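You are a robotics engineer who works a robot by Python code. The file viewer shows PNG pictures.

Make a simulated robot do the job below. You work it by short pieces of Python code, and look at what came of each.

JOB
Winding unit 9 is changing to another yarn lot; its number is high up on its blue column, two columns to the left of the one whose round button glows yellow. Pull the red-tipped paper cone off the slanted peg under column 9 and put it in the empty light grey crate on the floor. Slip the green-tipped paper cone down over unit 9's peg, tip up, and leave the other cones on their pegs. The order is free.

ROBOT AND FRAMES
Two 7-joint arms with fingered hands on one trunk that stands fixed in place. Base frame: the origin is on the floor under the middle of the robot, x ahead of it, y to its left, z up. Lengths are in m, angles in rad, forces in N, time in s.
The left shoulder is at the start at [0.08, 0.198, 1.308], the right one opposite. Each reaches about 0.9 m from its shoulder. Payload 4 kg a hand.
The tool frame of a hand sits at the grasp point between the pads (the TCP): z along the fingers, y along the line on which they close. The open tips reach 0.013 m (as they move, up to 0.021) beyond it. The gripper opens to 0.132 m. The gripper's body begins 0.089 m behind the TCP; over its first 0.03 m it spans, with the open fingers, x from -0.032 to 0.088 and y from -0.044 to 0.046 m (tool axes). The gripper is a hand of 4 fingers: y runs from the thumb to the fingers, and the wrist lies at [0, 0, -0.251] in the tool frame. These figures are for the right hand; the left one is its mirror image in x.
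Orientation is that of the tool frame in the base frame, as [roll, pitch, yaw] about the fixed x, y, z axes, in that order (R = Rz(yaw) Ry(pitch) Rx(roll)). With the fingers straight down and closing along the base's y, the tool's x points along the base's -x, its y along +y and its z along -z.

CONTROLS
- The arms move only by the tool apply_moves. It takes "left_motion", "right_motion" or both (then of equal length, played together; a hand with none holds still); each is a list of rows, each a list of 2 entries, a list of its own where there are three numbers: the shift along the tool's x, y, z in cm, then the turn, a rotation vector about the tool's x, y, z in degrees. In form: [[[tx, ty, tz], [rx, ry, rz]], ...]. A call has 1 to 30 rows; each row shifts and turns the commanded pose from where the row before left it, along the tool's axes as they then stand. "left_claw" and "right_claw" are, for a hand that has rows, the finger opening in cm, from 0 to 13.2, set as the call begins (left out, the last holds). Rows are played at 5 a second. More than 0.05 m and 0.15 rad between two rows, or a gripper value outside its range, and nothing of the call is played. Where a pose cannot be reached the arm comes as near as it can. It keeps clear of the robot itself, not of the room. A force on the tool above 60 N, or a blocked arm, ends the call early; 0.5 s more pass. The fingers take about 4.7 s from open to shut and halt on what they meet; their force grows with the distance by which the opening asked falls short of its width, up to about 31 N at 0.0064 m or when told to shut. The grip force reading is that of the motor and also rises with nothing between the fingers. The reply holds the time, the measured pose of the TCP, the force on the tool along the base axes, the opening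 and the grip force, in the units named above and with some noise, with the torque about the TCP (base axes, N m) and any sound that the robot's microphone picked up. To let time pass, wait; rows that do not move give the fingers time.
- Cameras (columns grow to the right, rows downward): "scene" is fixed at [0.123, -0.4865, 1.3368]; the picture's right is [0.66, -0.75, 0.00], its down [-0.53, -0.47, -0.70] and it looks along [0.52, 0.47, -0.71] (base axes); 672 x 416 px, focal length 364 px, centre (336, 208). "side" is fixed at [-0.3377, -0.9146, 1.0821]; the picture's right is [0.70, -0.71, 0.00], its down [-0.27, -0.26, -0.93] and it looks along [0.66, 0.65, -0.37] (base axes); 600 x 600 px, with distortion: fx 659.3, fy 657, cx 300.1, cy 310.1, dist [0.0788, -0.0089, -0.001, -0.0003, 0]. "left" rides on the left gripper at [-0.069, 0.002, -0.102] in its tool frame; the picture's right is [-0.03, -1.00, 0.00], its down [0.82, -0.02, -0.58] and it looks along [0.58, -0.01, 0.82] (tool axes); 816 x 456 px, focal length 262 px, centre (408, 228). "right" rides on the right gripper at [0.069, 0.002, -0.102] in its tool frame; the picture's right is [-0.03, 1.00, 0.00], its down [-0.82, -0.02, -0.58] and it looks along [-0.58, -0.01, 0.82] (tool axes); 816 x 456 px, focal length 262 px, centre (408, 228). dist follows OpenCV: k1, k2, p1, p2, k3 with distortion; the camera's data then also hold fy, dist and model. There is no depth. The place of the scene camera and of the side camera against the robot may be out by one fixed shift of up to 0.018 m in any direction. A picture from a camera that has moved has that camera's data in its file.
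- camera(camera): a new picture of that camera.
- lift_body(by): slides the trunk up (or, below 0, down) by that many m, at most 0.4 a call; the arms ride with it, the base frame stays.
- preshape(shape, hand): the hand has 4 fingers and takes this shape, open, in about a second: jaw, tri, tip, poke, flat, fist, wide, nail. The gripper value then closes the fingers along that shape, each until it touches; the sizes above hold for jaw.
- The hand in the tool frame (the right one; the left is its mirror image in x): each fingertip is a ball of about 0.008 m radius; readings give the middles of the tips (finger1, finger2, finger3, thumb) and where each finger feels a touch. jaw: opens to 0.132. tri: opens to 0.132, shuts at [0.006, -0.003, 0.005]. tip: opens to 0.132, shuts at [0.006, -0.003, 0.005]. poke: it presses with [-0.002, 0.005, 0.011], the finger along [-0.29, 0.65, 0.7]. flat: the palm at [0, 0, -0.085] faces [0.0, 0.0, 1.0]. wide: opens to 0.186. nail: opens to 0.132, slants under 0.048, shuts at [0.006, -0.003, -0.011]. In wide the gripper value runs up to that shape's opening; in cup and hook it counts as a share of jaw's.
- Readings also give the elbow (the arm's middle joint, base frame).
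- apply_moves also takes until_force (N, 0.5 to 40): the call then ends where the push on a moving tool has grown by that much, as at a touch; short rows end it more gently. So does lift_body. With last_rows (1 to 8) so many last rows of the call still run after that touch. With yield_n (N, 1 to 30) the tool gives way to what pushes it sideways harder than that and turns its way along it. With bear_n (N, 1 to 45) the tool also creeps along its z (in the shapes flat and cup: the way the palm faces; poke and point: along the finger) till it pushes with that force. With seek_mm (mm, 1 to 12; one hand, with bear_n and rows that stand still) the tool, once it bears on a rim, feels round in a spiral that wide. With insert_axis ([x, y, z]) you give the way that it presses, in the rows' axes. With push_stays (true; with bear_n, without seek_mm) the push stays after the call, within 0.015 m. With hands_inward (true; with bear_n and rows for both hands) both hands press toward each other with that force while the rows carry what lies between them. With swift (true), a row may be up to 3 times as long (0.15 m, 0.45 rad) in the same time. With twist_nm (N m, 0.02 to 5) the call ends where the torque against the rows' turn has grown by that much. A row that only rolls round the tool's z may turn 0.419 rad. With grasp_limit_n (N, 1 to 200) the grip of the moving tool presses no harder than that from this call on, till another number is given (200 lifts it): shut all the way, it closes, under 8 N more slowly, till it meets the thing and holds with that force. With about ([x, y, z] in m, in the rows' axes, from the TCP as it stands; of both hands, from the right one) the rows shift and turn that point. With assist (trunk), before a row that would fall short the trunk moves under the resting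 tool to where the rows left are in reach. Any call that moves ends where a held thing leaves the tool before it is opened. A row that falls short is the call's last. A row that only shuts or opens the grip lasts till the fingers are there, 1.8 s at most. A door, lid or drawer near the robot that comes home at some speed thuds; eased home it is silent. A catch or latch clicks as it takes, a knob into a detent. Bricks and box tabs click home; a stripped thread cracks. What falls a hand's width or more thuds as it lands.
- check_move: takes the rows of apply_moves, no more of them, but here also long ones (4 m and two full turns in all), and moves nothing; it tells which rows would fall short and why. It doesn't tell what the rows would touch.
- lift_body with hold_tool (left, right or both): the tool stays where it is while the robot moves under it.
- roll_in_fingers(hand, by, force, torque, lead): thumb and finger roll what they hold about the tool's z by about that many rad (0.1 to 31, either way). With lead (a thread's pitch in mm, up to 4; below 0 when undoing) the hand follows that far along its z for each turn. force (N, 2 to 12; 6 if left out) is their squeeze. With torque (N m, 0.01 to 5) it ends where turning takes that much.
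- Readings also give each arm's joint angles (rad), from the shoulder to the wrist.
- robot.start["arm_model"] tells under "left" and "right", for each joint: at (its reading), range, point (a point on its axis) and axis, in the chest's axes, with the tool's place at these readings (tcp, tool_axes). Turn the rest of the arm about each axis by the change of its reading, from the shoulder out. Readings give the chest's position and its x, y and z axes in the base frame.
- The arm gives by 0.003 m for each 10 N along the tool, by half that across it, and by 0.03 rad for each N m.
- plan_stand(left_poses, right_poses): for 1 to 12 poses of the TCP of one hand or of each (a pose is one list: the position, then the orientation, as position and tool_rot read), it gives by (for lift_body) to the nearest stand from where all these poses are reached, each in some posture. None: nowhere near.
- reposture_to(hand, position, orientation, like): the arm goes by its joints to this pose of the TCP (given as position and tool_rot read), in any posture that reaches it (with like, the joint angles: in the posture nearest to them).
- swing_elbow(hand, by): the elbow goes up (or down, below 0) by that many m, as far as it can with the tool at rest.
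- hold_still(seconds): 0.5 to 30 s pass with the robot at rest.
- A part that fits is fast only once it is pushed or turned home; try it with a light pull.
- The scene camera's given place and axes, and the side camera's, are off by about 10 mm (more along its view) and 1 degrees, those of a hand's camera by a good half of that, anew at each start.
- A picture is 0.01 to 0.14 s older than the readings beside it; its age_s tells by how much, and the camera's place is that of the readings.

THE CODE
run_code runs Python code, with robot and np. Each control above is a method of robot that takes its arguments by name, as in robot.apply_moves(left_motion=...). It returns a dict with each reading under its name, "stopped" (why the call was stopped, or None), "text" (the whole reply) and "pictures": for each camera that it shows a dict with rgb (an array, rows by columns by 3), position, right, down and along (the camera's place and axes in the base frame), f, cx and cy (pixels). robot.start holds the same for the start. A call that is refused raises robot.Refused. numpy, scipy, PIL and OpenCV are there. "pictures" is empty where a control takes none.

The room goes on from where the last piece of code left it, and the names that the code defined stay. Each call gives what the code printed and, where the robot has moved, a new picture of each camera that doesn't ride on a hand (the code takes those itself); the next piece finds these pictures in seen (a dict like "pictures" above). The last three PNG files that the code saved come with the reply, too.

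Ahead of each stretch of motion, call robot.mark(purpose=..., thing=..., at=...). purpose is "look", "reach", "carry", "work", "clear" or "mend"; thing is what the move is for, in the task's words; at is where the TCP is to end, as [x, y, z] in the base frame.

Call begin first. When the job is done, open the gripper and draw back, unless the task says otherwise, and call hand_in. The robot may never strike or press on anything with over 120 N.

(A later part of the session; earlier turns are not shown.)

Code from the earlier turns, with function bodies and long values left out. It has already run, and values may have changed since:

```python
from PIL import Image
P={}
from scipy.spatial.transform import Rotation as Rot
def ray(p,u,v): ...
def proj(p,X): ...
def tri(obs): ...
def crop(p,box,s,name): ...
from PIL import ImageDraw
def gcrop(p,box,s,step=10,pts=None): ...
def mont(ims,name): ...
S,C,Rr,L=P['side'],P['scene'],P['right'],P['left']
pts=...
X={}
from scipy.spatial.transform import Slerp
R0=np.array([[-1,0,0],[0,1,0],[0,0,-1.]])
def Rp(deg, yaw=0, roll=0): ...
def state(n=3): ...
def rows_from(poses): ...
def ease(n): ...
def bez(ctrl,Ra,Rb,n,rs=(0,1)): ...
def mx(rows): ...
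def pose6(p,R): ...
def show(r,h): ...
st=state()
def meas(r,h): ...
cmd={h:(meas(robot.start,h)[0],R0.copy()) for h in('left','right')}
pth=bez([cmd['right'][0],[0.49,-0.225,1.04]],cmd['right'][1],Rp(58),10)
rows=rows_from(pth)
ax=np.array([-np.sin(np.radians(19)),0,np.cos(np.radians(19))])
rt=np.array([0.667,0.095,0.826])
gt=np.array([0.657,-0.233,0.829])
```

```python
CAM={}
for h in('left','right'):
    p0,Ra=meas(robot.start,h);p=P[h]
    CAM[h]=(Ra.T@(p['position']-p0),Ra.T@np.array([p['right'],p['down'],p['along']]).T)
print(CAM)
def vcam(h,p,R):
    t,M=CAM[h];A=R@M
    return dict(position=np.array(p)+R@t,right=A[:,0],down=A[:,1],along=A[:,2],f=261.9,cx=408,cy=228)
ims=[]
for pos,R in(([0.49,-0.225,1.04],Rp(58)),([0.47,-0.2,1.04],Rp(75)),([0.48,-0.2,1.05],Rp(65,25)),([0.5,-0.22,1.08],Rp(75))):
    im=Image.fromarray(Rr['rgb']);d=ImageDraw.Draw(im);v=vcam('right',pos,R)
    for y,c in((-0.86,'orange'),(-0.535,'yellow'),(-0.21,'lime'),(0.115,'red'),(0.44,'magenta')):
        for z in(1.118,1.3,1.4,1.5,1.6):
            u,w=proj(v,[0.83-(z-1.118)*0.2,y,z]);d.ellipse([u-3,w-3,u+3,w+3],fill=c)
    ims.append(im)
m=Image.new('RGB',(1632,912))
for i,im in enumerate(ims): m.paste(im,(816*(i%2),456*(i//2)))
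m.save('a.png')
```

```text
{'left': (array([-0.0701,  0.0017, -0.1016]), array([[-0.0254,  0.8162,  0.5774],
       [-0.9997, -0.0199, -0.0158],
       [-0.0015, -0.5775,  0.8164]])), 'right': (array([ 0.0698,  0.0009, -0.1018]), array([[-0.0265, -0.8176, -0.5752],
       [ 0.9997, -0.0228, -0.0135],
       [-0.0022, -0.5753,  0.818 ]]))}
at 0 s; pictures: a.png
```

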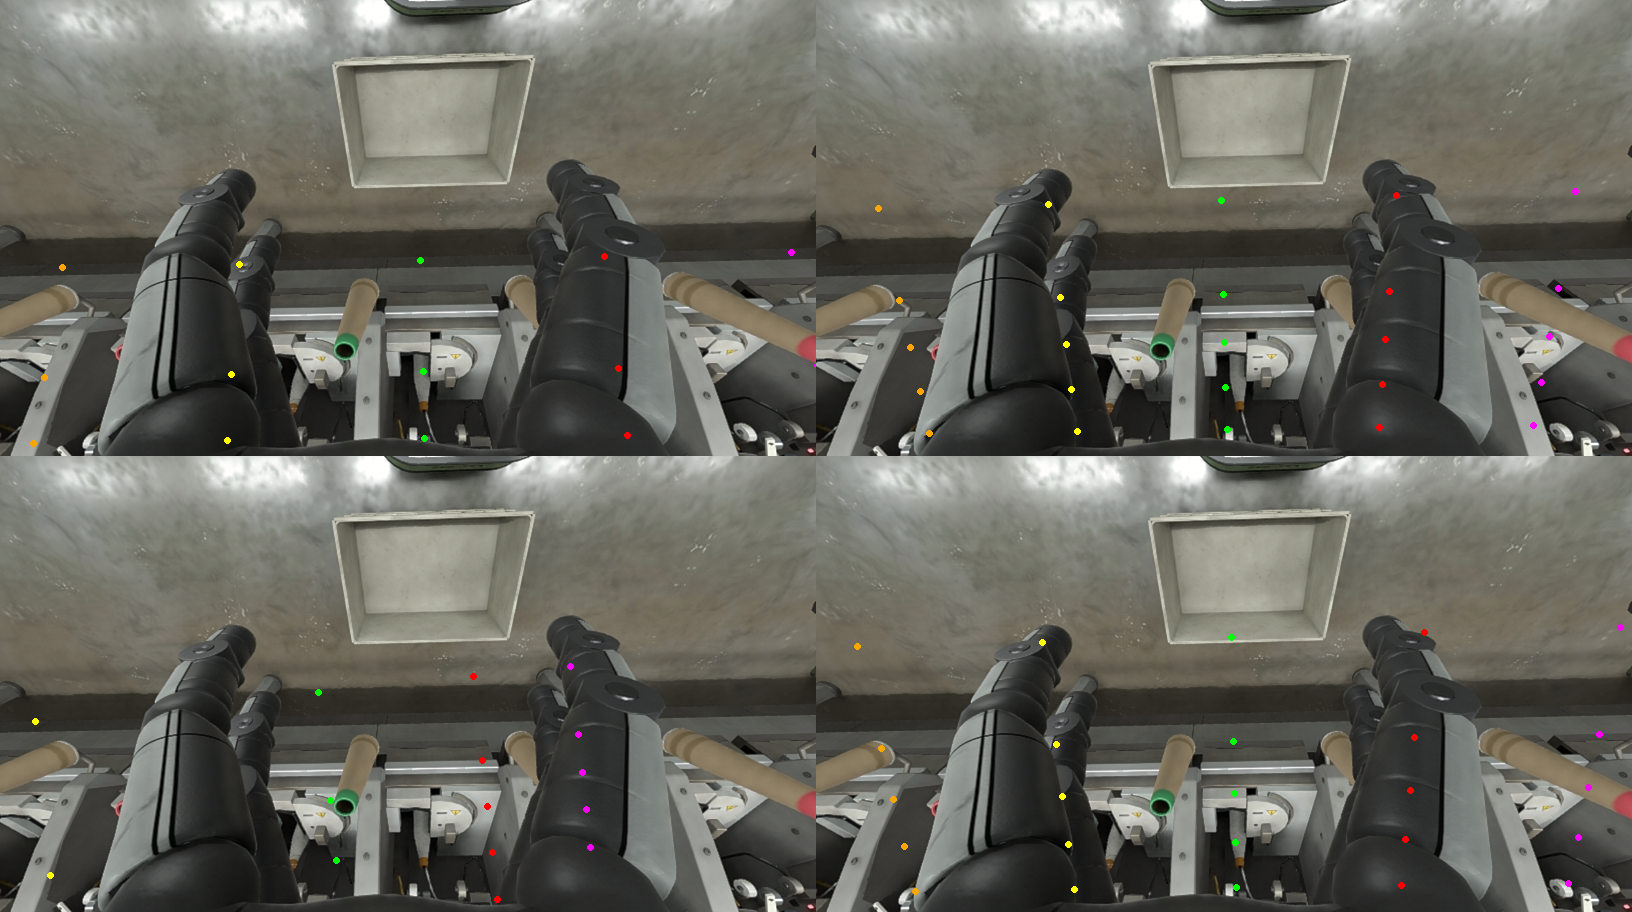

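```python
def go(h,pth,**kw):
    rows=rows_from(pth);m=mx(rows);print('rows',m)
    r=robot.apply_moves(**{h+'_motion':rows},**kw)
    cmd[h]=pth[-1] if r['stopped'] is None else meas(r,h)
    show(r,h);p,R=meas(r,h)
    print('  err',p-pth[-1][0],np.degrees(Rot.from_matrix(pth[-1][1].T@R).as_rotvec()))
    global last; last=r
    return r
def snap(c): return robot.camera(camera=c)['pictures'][c]
tgt=[0.48,-0.2,1.05]
pth=bez([cmd['right'][0],tgt],cmd['right'][1],Rp(65,21),12)
ck=robot.check_move(right_motion=rows_from(pth))['text'];print(ck)
if ck.startswith('every'):
    robot.mark(purpose='look',thing='number of unit 9 and the yellow button',at=tgt)
    r=go('right',pth)
    R1=snap('right')
    Image.fromarray(R1['rgb']).rotate(180).resize((1632,912),Image.LANCZOS).save('r.png')
```

```text
right hand would fall short: row 9, 10, 11, 12 (row 9: joint 4, 5 at its end (1 is at the shoulder); short by 0.008 m and 0.07 rad; another posture of the arm reaches the last pose; with assist the robot looks for a place from which the rows are in reach)
right fingertips at the last pose, as now bent (base frame): [[0.449, -0.133, 1.032], [0.463, -0.127, 1.065], [0.516, -0.266, 1.065], [0.502, -0.271, 1.032]]
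at 0 s; pictures: scene, side
```

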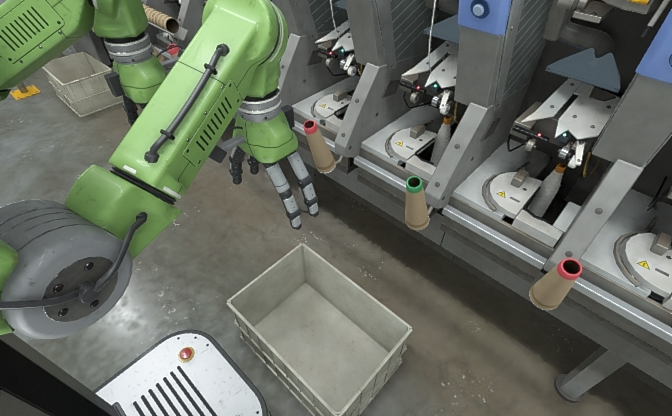

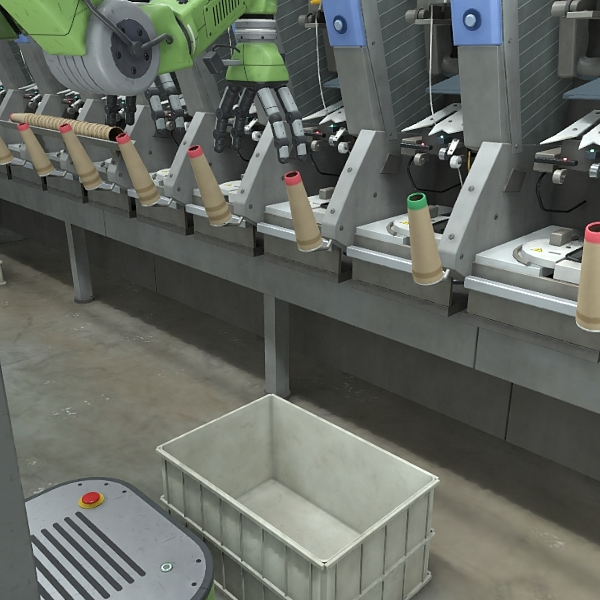

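```python
from scipy.optimize import least_squares
AM=robot.start['arm_model']
def fk(h,q,cz=1.3073,allp=False):
    m=AM[h];R=np.eye(3);t=np.zeros(3);ps=[]
    for i in range(7):
        a=np.array(m['axis'][i]);p=np.array(m['point'][i]);ps.append(R@p+t)
        Ri=Rot.from_rotvec(a/np.linalg.norm(a)*(q[i]-m['at'][i])).as_matrix()
        t=R@(p-Ri@p)+t;R=R@Ri
    o=np.array([0.0021,0,cz])
    out=(R@np.array(m['tcp'])+t+o,R@np.array(m['tool_axes']).T)
    return out+(np.array(ps)+o,) if allp else out
def ik(h,p,R,q0,cz=1.3073):
    lo,hi=np.array(AM[h]['range']).T;q0=np.clip(q0,lo+1e-4,hi-1e-4)
    def f(q):
        a,B=fk(h,q,cz);return np.r_[a-p,0.2*Rot.from_matrix(R.T@B).as_rotvec(),0.002*(q-q0)]
    s=least_squares(f,q0,bounds=(lo,hi));return s.x,np.linalg.norm(s.fun[:6])
ims=[]
for pos,R in(([0.52,-0.17,1.04],Rp(60,20)),([0.53,-0.14,1.04],Rp(62,12)),([0.52,-0.10,1.04],Rp(62,5)),([0.54,-0.18,1.05],Rp(62,22))):
    print(robot.check_move(right_motion=rows_from(bez([cmd['right'][0],pos],cmd['right'][1],R,12)))['text'].split('\n')[0])
    print(ik('right',np.array(pos),R,np.array(AM['right']['at'])))
    im=Image.fromarray(Rr['rgb']);d=ImageDraw.Draw(im);v=vcam('right',pos,R)
    for y,c in((-0.86,'orange'),(-0.535,'yellow'),(-0.21,'lime'),(0.115,'red'),(0.44,'magenta')):
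        for z in(1.118,1.3,1.4,1.5,1.6):
            u,w=proj(v,[0.83-(z-1.118)*0.2,y,z]);d.ellipse([u-3,w-3,u+3,w+3],fill=c)
    for t in(rt,gt,rt-.17*ax,gt-.17*ax):
        u,w=proj(v,t);d.ellipse([u-3,w-3,u+3,w+3],fill='cyan')
    ims.append(im)
m=Image.new('RGB',(1632,912))
for i,im in enumerate(ims): m.paste(im,(816*(i%2),456*(i//2)))
m.save('a.png')
```

```text
right hand would fall short: row 10, 11, 12 (row 10: joint 4, 5 at its end (1 is at the shoulder); short by 0.006 m and 0.035 rad; another posture of the arm reaches the last pose; with assist the robot looks for a place from which the rows are in reach)
(array([ 0.1   ,  0.0114, -0.1076,  2.5656,  2.8623,  1.8525,  0.7143]), np.float64(0.020176395260539066))
every row is in reach
(array([-0.0531, -0.3303,  0.3302,  2.3056,  2.8623,  1.4637,  1.0269]), np.float64(0.0007570130673879418))
every row is in reach
(array([-0.3449, -0.6971,  0.8729,  1.9796,  2.524 ,  1.2984,  1.4485]), np.float64(0.00011009431351743161))
right hand would fall short: row 10, 11, 12 (row 10: joint 4, 5 at its end (1 is at the shoulder); short by 0.015 m and 0.087 rad; another posture of the arm reaches the last pose; with assist the robot looks for a place from which the rows are in reach)
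(array([ 0.1305,  0.1428, -0.1934,  2.5617,  2.8623,  1.915 ,  0.6621]), np.float64(0.028727521098072313))
at 0 s; pictures: scene, side, a.png
```

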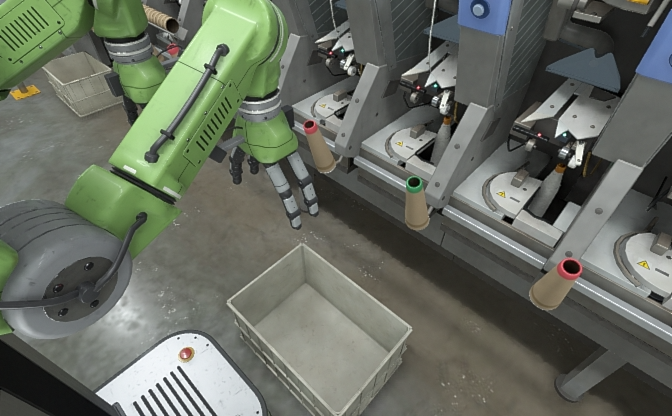

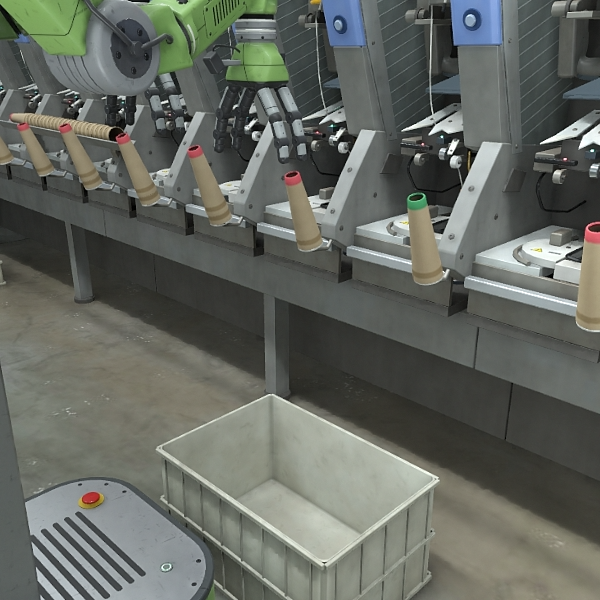

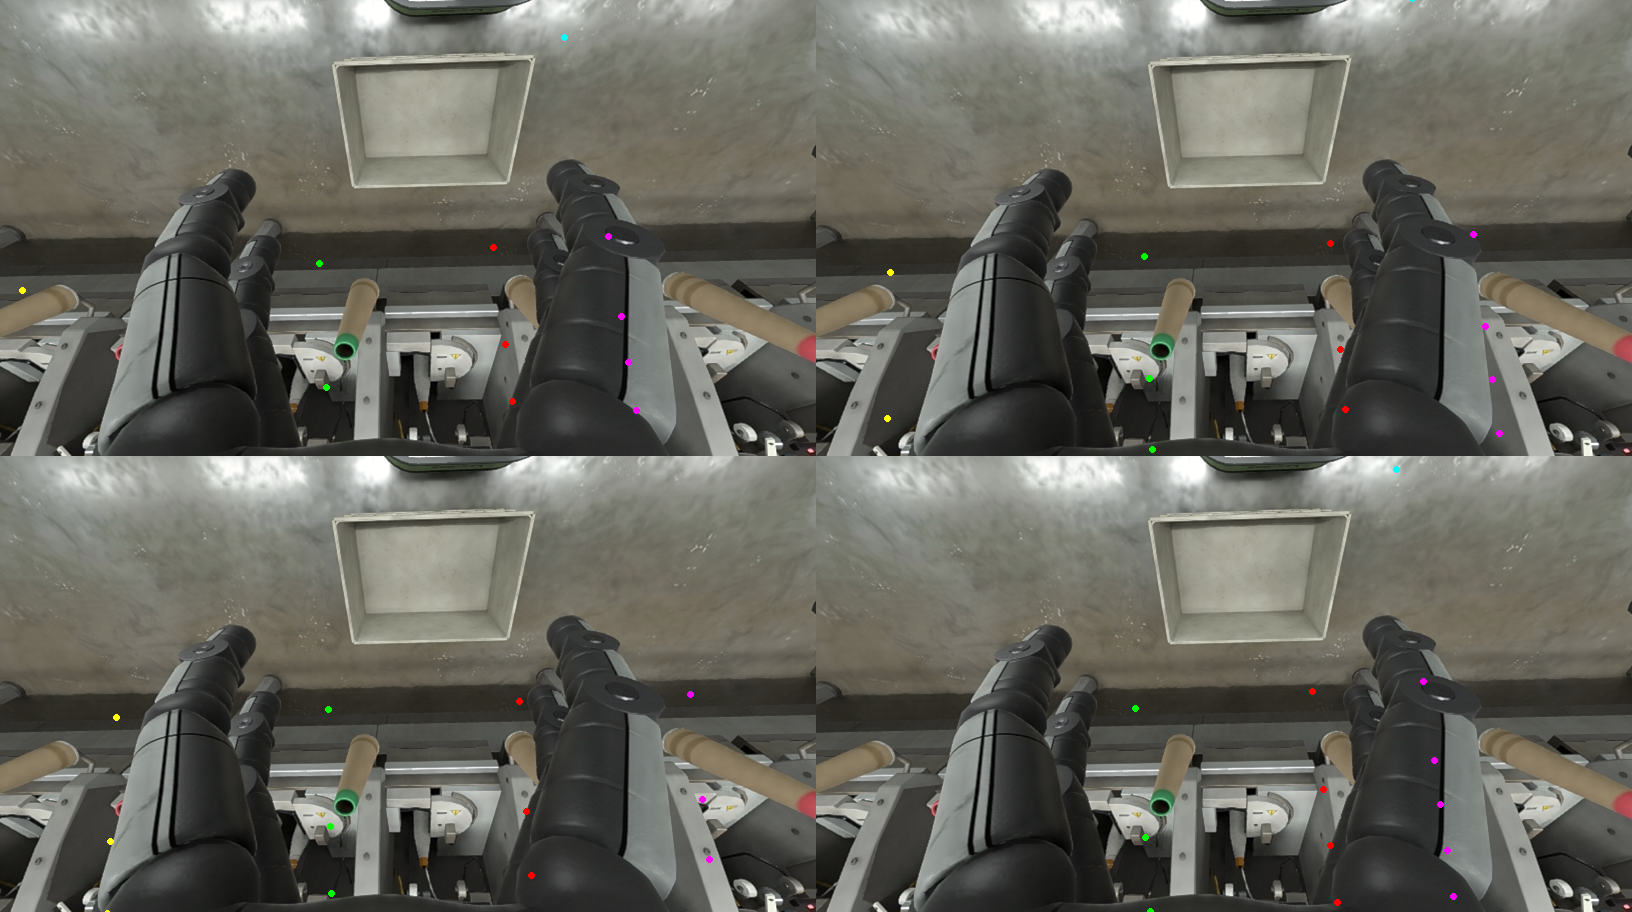

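```python
tgt=[0.53,-0.11,1.06]
pth=bez([cmd['right'][0],tgt],cmd['right'][1],Rp(64,13),12)
ck=robot.check_move(right_motion=rows_from(pth))['text'];print(ck)
if ck.startswith('every'):
    robot.mark(purpose='look',thing='number of unit 9 and the yellow button',at=tgt)
    r=go('right',pth)
    R1=snap('right');r1=r
    Image.fromarray(R1['rgb']).rotate(180).resize((1632,912),Image.LANCZOS).save('r.png')
```

```text
every row is in reach
right fingertips at the last pose, as now bent (base frame): [[0.508, -0.04, 1.042], [0.524, -0.036, 1.075], [0.557, -0.18, 1.075], [0.542, -0.184, 1.042]]
rows (np.float64(2.303706904565498), np.float64(7.146748746365872), 12)
t 3.0 stopped None
  right_position [0.5287, -0.113, 1.0616]
  right_tool_rot [3.13, 1.119, -2.925]
  right_contact_force [0.2, -0.5, -0.3]
  right_torque [0.0, -0.01, 0.02]
  right_gripper_width 0.1319
  right_gripper_force 0.1
  right_shape jaw
  right_fingertips [[0.0177, 0.0738, 0.0044], [-0.0178, 0.0737, 0.0044], [-0.0178, -0.0739, 0.0055], [0.0182, -0.0738, 0.0052]]
  right_joint angles [-0.154, -0.405, 0.497, 2.244, 2.8, 1.443, 1.103]
  right_elbow [0.0643, -0.1998, 0.9863]
  right joints allow a turn about the tool's z of [1.92, -4.189]
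  trunk travel left (down, up) [-0.717, 0.123]
  err [-0.0013 -0.003   0.0016] [-0.1335 -0.1155  0.2575]
at 3 s; pictures: scene, side, r.png
```

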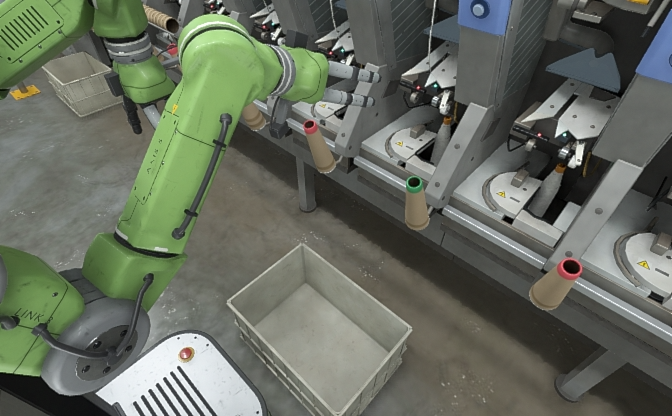

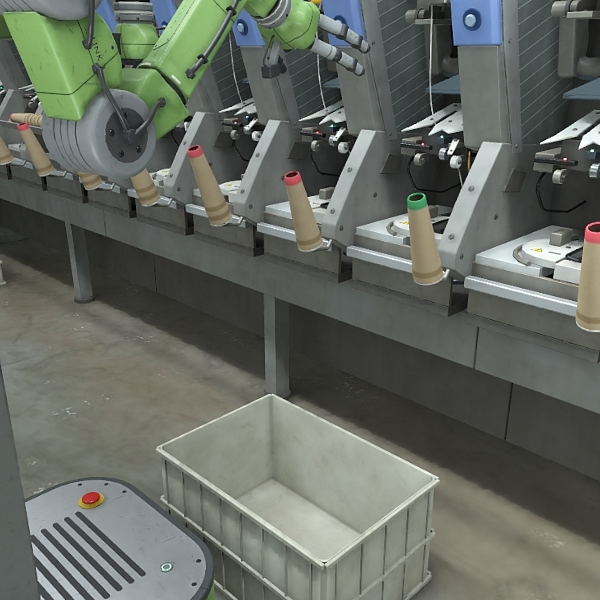

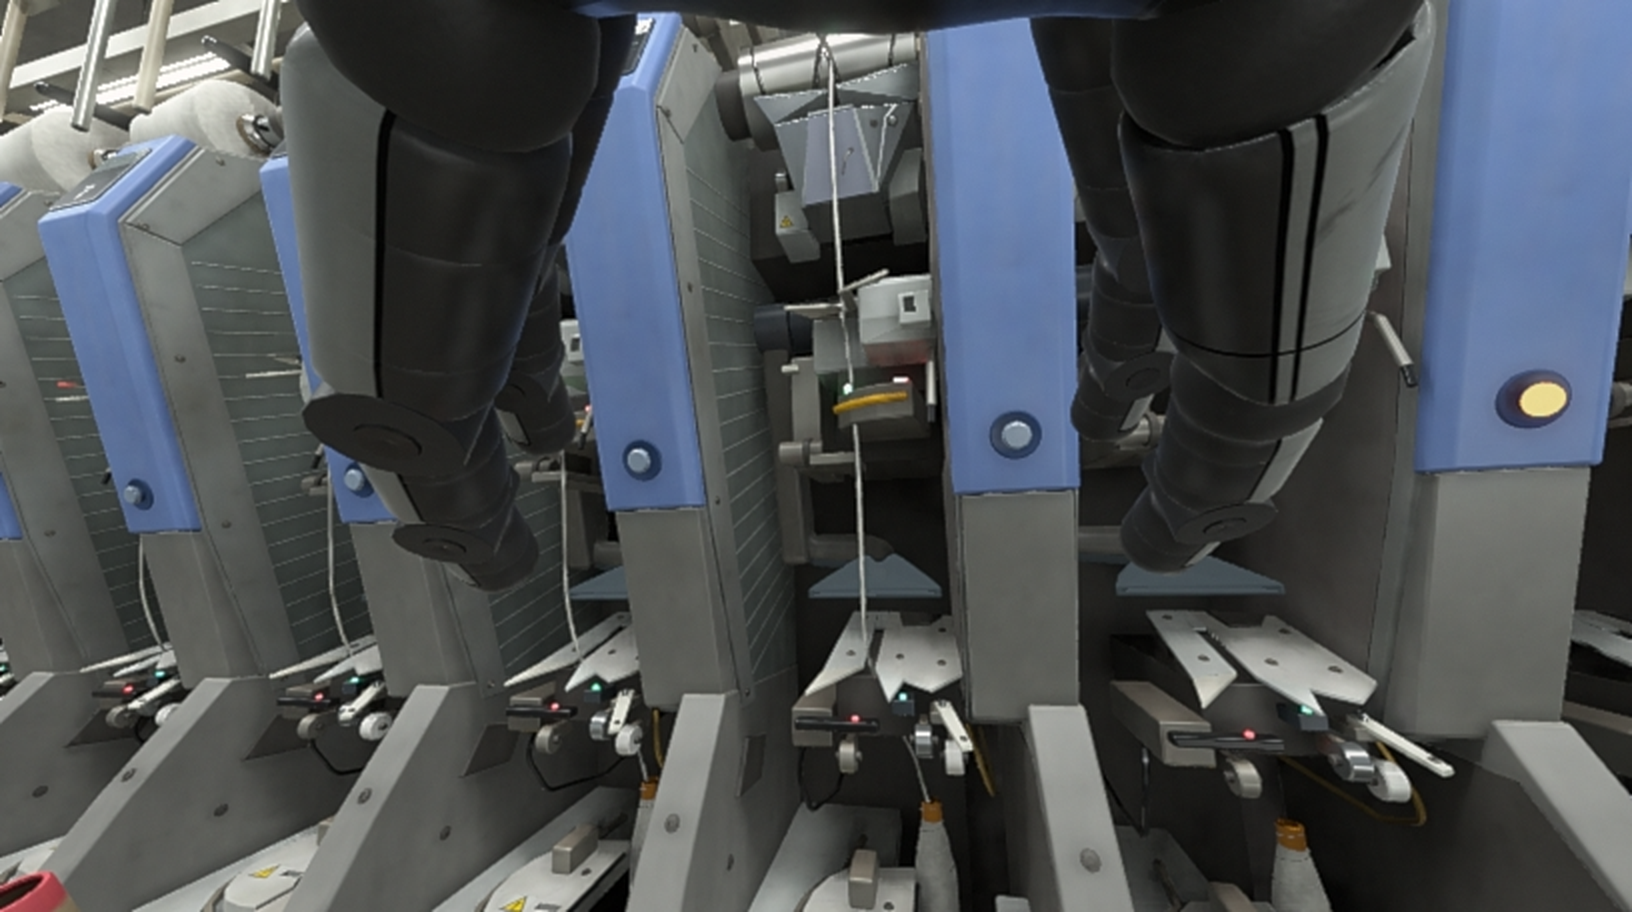

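```python
def tipsW(r,h):
    p,R=meas(r,h);return [p+R@np.array(t) for t in r[h+'_fingertips']]
def circ(p,Xc,rad,n=24):
    d=Xc-p['position'];d/=np.linalg.norm(d);a=np.cross(d,[0.1,0.2,1]);a/=np.linalg.norm(a);b=np.cross(d,a)
    return [proj(p,Xc+rad*(np.cos(t)*a+np.sin(t)*b)) for t in np.linspace(0,2*np.pi,n,endpoint=False)]
def tp(p,r,h,n=12): return sum([circ(p,t,0.008,n) for t in tipsW(r,h)],[])
S1,C1=seen['side'],seen['scene']
mont([gcrop(S,(200,115,320,175),8,pts=tp(S,robot.start,'right')),gcrop(S1,(310,20,385,90),8,pts=tp(S1,r1,'right'))],'a.png')
mont([gcrop(C,(220,155,330,240),8,pts=tp(C,robot.start,'right')),gcrop(C1,(320,50,395,120),8,pts=tp(C1,r1,'right'))],'b.png')
mont([gcrop(Rr,(190,140,310,260),4,20,pts=tp(Rr,robot.start,'right',30)),gcrop(Rr,(510,140,630,260),4,20,pts=tp(Rr,robot.start,'right',30)),gcrop(L,(170,130,290,280),4,20,pts=tp(L,robot.start,'left',30)),gcrop(L,(540,130,660,280),4,20,pts=tp(L,robot.start,'left',30))],'c.png')
```

```text
at 3 s; pictures: a.png, b.png, c.png
```

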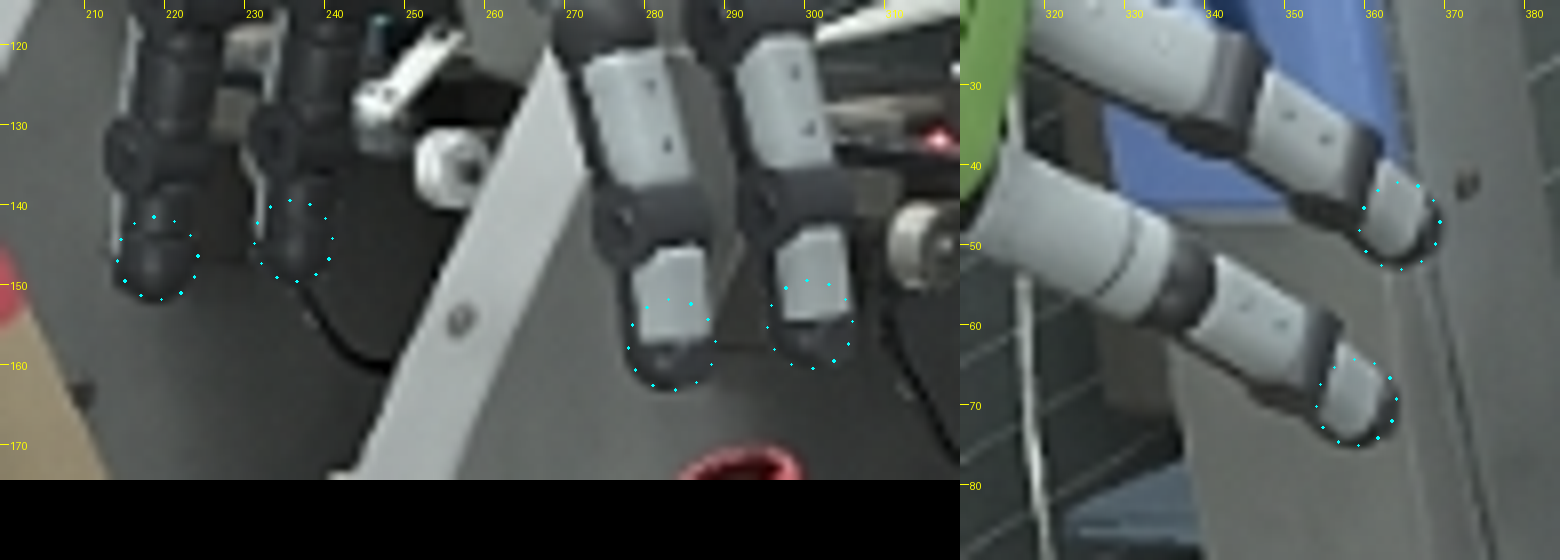

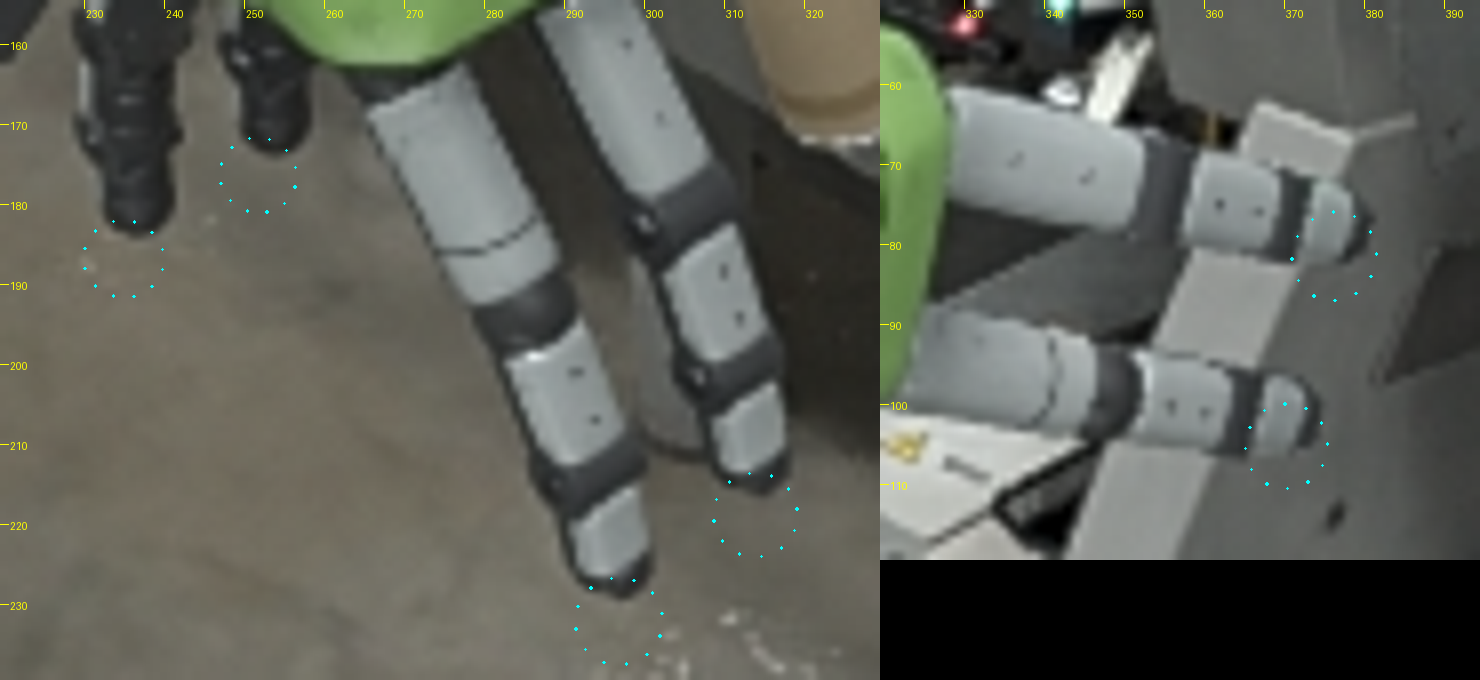

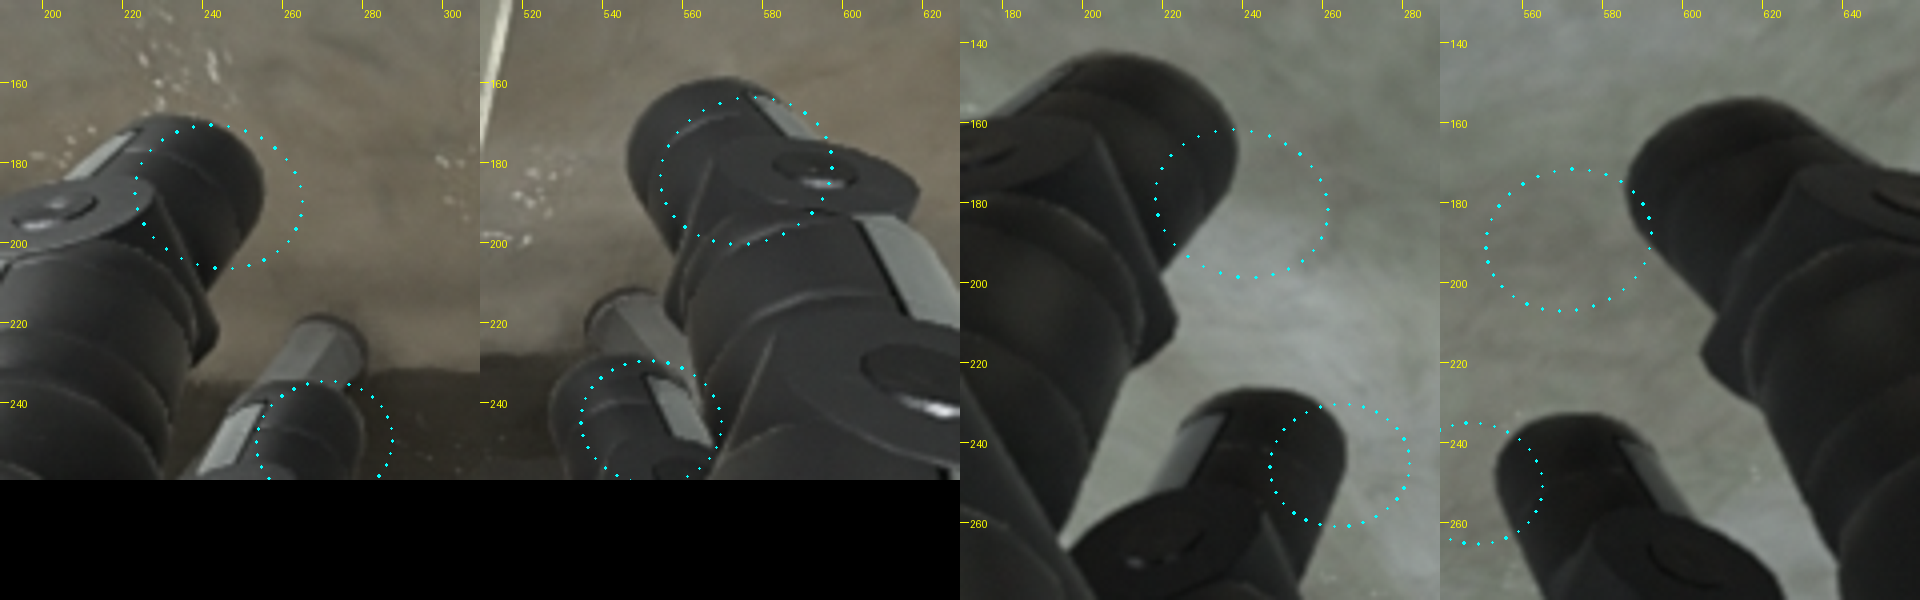

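```python
for p,n in((S,'side'),(S1,'side'),(C,'scene'),(C1,'scene'),(Rr,'right'),(R1,'right'),(L,'left')): p['name']=n
def snap(c):
    p=robot.camera(camera=c)['pictures'][c];p['name']=c;return p
def s25(U,V): return (S,(U+.5)/2.5-.5,(V+.5)/2.5-.5)
def c3(U,V): return (C,(U+.5)/3-.5,(V+.5)/3-.5)
def rr1(U,V): return (R1,815-((U+.5)/2-.5),455-((V+.5)/2-.5))
pts.pop('r2tip',None)
pts['btn'].append(rr1(1015,434));pts['bolt_g2'].append(rr1(1090,860))
pts.update({'btn_r':[rr1(637,459),s25(843,61)],'bolt_r2':[rr1(672,822),s25(874,425),c3(1071,301)],
'ledmr':[rr1(855,719),s25(1058,362),c3(1255,263)],'ledmg':[rr1(903,696),s25(1103,343),c3(1305,257)],
'ledrr':[rr1(1249,735),s25(1414,398),c3(1618,405)],'ledrg':[rr1(1306,710),s25(1480,378),c3(1694,405)],
'ledlr':[rr1(555,707),s25(793,331),c3(991,159)],'ledlg':[rr1(595,687),s25(830,316),c3(1027,152)],
'estop':[s25(227,1244),c3(558,1057),(L,389.7,131)],'gbtn':[s25(416,1418),(L,475.3,133.3)]})
known=[]
def addtips(p,r,h,uv):
    for t,q in zip(tipsW(r,h),uv):
        if q is not None: known.append((p,t,q))
addtips(S,robot.start,'right',[(219,147),(236.2,144.7),(300.7,155),(283.2,157.7)])
addtips(S,r1,'right',[None,None,(364,47.5),(358.7,69.8)])
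addtips(C,robot.start,'right',[(235.8,179),(252.8,168.5),(313,211),(295.7,223.5)])
addtips(C,r1,'right',[None,None,(375,76.8),(369,101)])
addtips(Rr,robot.start,'right',[(567.3,177),(544,244),(263.3,250),(234.3,186)])
addtips(L,robot.start,'left',[(213.5,163),(246,243),(573,249.3),(612,174.5)])
names=['side','scene','right','left'];CAL={n:np.zeros(6) for n in names}
def cal(p,c=None):
    c=CAL[p['name']] if c is None else c
    A=np.array([p['right'],p['down'],p['along']]).T;B=A@Rot.from_rotvec(c[3:]).as_matrix()
    q=dict(p);q.update(position=p['position']+A@c[:3],right=B[:,0],down=B[:,1],along=B[:,2]);return q
def BA(verbose=True):
    ks=list(pts)
    x0=np.r_[np.concatenate([CAL[n] for n in names]),np.concatenate([tri([(cal(p),u,v) for p,u,v in pts[k]])[0] for k in ks])]
    def f(x):
        cs={n:x[6*i:6*i+6] for i,n in enumerate(names)};cache={}
        def cc(p):
            if id(p) not in cache: cache[id(p)]=cal(p,cs[p['name']])
            return cache[id(p)]
        res=[]
        for j,k in enumerate(ks):
            for p,u,v in pts[k]: res+=list((proj(cc(p),x[24+3*j:27+3*j])-(u,v))/0.7)
        for p,t,q in known: res+=list((proj(cc(p),t)-q)/(0.7 if p['name'] in('side','scene') else 1.5))
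        for n in names: res+=list(cs[n]/([.012,.012,.02,.017,.017,.017] if n in('side','scene') else [.006,.006,.012,.01,.01,.01]))
        return np.array(res)
    s=least_squares(f,x0,loss='soft_l1',x_scale=0.01)
    for i,n in enumerate(names): CAL[n]=s.x[6*i:6*i+6];print(n,CAL[n])
    for j,k in enumerate(ks):
        X[k]=s.x[24+3*j:27+3*j]
        if verbose: print(k,X[k],[round(float(np.linalg.norm(proj(cal(p),X[k])-(u,v))),1) for p,u,v in pts[k]])
    print([round(float(np.linalg.norm(proj(cal(p),t)-q)),1) for p,t,q in known])
BA()
for a,b in(('gtip','gbase'),('rtip','rbase')):
    d=X[a]-X[b];print(d,np.linalg.norm(d),d/np.linalg.norm(d))
```

```text
side [ 0.0058  0.003   0.0011  0.003  -0.0051 -0.0003]
scene [ 0.0104  0.0131 -0.0151  0.0022 -0.0125 -0.0158]
right [ 0.0048  0.0017  0.0002  0.0051 -0.004   0.0047]
left [-0.0036  0.0023  0.0199 -0.0039  0.0064  0.004 ]
gtip [ 0.6524 -0.2349  0.8285] [0.1, 0.4, 0.3]
gbase [ 0.7104 -0.2358  0.6638] [0.2, 0.6, 0.2]
rtip [0.6558 0.087  0.8294] [0.2, 0.2]
rbase [0.7119 0.086  0.6635] [0.1, 0.6, 0.3]
crFL [0.6749 0.1851 0.2509] [0.4, 0.5, 0.5]
crFR [ 0.6687 -0.3241  0.2582] [0.2, 0.2, 0.7]
crNL [0.3276 0.1853 0.2535] [0.5, 1.0, 0.2, 1.3]
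crNR [ 0.3254 -0.3227  0.2567] [0.3, 0.3, 0.5]
crFLb [0.6643 0.175  0.0014] [0.1, 0.1, 0.1]
btn [ 0.8301 -0.2027  1.1189] [0.3, 0.9, 0.6]
bolt_g [ 0.7912 -0.2293  0.7272] [0.0, 0.4, 0.3]
bolt_r [0.7905 0.0894 0.7278] [0.1, 0.7, 0.3]
bolt_g2 [ 0.8492 -0.2288  0.8143] [0.2, 0.2, 0.4, 0.2]
btn_r [0.826  0.1174 1.1197] [0.1, 0.1]
bolt_r2 [0.8534 0.094  0.8136] [0.1, 0.2, 0.1]
ledmr [ 0.9275 -0.0535  0.8763] [0.2, 0.2, 0.3]
ledmg [ 0.9278 -0.099   0.8972] [0.5, 0.6, 0.2]
ledrr [ 0.9256 -0.375   0.8768] [0.1, 0.3, 0.3]
ledrg [ 0.9292 -0.4195  0.8956] [0.3, 0.2, 0.3]
ledlr [0.9237 0.265  0.8783] [0.2, 0.1, 0.1]
ledlg [0.9322 0.2235 0.8959] [0.5, 0.2, 0.4]
estop [0.1451 0.1335 0.2537] [0.3, 0.4, 0.3]
gbtn [ 0.1434 -0.1228  0.2475] [0.1, 0.2]
[0.1, 0.1, 0.4, 0.3, 0.5, 0.3, 0.9, 0.9, 0.7, 0.6, 1.1, 0.2, 2.5, 1.5, 1.4, 1.7, 1.2, 0.6, 4.2, 1.6]
[-0.0579  0.0009  0.1647] 0.17461797804818424 [-0.3317  0.0051  0.9434]
[-0.0561  0.001   0.166 ] 0.1751876222600264 [-0.3201  0.0058  0.9474]
at 3 s; pictures: none, as the robot has not moved
```

```python
rt=np.array([0.655,0.087,0.829]);gt=np.array([0.6528,-0.235,0.829])
RG=Rp(19)
pre=rt+0.03*ax
pl=bez([cmd['left'][0],[0.5,0.086,0.97],pre+0.09*ax,pre],cmd['left'][1],RG,15)
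pr=bez([cmd['right'][0],[0.51,-0.235,1.04]],cmd['right'][1],RG,11);pr+= [pr[-1]]*4
print(mx(rows_from(pl)),mx(rows_from(pr)))
ext=[(rt-0.055*ax,RG),(rt+0.13*ax,RG)]
print(robot.check_move(left_motion=rows_from(pl+ext),right_motion=rows_from(pr+[pr[-1]]*2))['text'])
q=np.array(last['left_joint angles'])
for p,R in pl[::3]+ext:
    q,e=ik('left',p,R,q);print(q,round(e,4))
q=np.array(last['right_joint angles'])
for p,R in pr[::3]:
    q,e=ik('right',p,R,q);print(q,round(e,4))
```

```text
(np.float64(3.331166419579079), np.float64(1.6765037037037014), 15) (np.float64(1.5406167534757405), np.float64(5.619387681308274), 15)
every row is in reach
left fingertips at the last pose, as now bent (base frame): [[0.631, 0.161, 0.953], [0.597, 0.161, 0.942], [0.597, 0.013, 0.942], [0.631, 0.013, 0.953]]
right fingertips at the last pose, as now bent (base frame): [[0.493, -0.162, 1.03], [0.527, -0.162, 1.042], [0.527, -0.31, 1.042], [0.493, -0.31, 1.03]]
[-0.4641 -1.1395  1.6535  1.515   1.9486  2.75   -2.3   ] 0.0
[-0.4004 -0.9355  1.6372  1.353   1.9722  2.7011 -2.3291] 0.0
[-0.3236 -0.5563  1.4785  1.1559  2.0575  2.5732 -2.3077] 0.0
[-0.2654 -0.1685  1.1939  1.0045  2.2385  2.3088 -2.1722] 0.0
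[-0.2333  0.0973  0.9093  0.8814  2.432   1.9669 -1.9937] 0.0
[-0.2254  0.1889  0.7468  0.827   2.537   1.731  -1.879 ] 0.0
[-0.2136  0.4211  0.4428  0.6339  2.672   1.3891 -1.7345] 0.0
[-0.2411  0.0187  1.0935  0.8793  2.3723  2.054  -2.0412] 0.0
[-0.1591 -0.4051  0.4875  2.2372  2.7985  1.4266  1.1093] 0.0
[-0.0903 -0.3799  0.6345  2.1589  2.6754  1.7683  0.9749] 0.0
[ 0.0089 -0.3618  0.9369  1.8898  2.4225  2.247   0.7131] 0.0
[ 0.0834 -0.3745  1.2716  1.4849  2.1636  2.5656  0.4607] 0.0
[ 0.1076 -0.3659  1.3912  1.3014  2.0677  2.6574  0.3727] 0.0
[ 0.1076 -0.3659  1.3913  1.3012  2.0676  2.6575  0.3726] 0.0
at 3 s; pictures: scene, side
```

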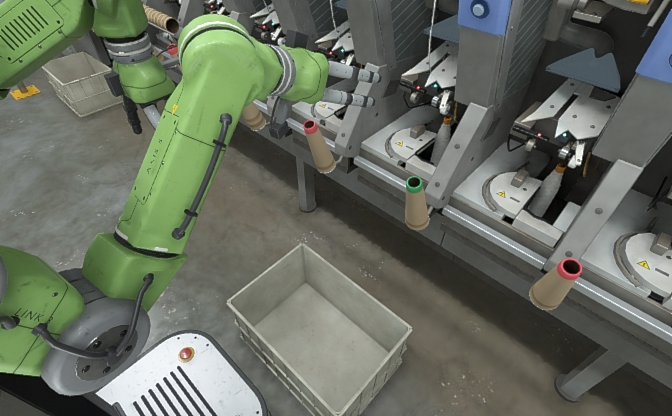

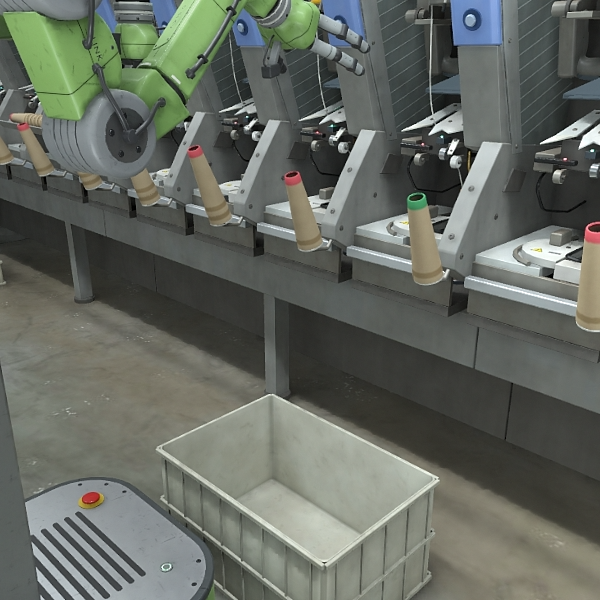

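```python
robot.mark(purpose='reach',thing='red-tipped paper cone on unit 9 peg',at=pre.tolist())
r=robot.apply_moves(left_motion=rows_from(pl),right_motion=rows_from(pr),left_claw=7.0)
last=r;r2=r;cmd['left']=pl[-1];cmd['right']=pr[-1]
show(r,'left');show(r,'right');print(pre)
L2,R2,S2,C2=[snap(c) for c in('left','right','side','scene')]
def ring(c,a,rad,n=20):
    a=a/np.linalg.norm(a);u=np.cross(a,[0,1,0.]);u/=np.linalg.norm(u);v=np.cross(a,u)
    return [c+rad*(np.cos(t)*u+np.sin(t)*v) for t in np.linspace(0,2*np.pi,n,endpoint=False)]
def conepts(p,tip,a): return [proj(cal(p),x) for x in ring(tip,a,0.017)+ring(tip-0.175*a,a,0.0305)]
gcrop(L2,(208,60,608,420),3,20,pts=conepts(L2,rt,ax)+tp(cal(L2),r,'left',20)).save('a.png')
mont([gcrop(S2,(220,90,380,270),5,20,pts=conepts(S2,rt,ax)+tp(cal(S2),r,'left')),gcrop(C2,(250,50,380,190),6,20,pts=conepts(C2,rt,ax)+tp(cal(C2),r,'left'))],'b.png')
gcrop(R2,(0,0,816,456),2,50,pts=conepts(R2,rt,ax)+conepts(R2,gt,ax)+tp(cal(R2),r,'left')).save('c.png')
```

```text
t 7.2 stopped None
  left_position [0.6462, 0.0853, 0.8572]
  left_tool_rot [-3.14, 0.335, 3.14]
  left_contact_force [0.4, 0.7, -0.5]
  left_torque [-0.05, 0.02, 0.01]
  left_gripper_width 0.0697
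  left_gripper_force 0.0
  left_shape jaw
  left_fingertips [[-0.0183, 0.0436, 0.0048], [0.0177, 0.0432, 0.0051], [0.0179, -0.0434, 0.0049], [-0.0177, -0.0425, 0.0057]]
  left_joint angles [-0.227, 0.225, 0.632, 0.944, 2.517, 1.777, -1.899]
  left_elbow [0.2622, 0.1536, 1.0627]
  left joints allow a turn about the tool's z of [1.047, -4.887]
  trunk travel left (down, up) [-0.717, 0.123]
t 7.2 stopped None
  right_position [0.5093, -0.2367, 1.0404]
  right_tool_rot [3.141, 0.336, 3.138]
  right_contact_force [-0.4, -0.9, -0.1]
  right_torque [-0.03, 0.01, 0.0]
  right_gripper_width 0.1319
  right_gripper_force 0.0
  right_shape jaw
  right_fingertips [[0.0177, 0.0738, 0.0044], [-0.0178, 0.0737, 0.0044], [-0.0178, -0.0739, 0.0055], [0.0182, -0.0738, 0.0052]]
  right_joint angles [0.112, -0.367, 1.375, 1.335, 2.046, 2.686, 0.349]
  right_elbow [0.1789, -0.2078, 1.0932]
  right joints allow a turn about the tool's z of [2.793, -3.491]
  trunk travel left (down, up) [-0.717, 0.123]
[0.6452 0.087  0.8574]
at 7 s; pictures: scene, side, a.png, b.png, c.png
```

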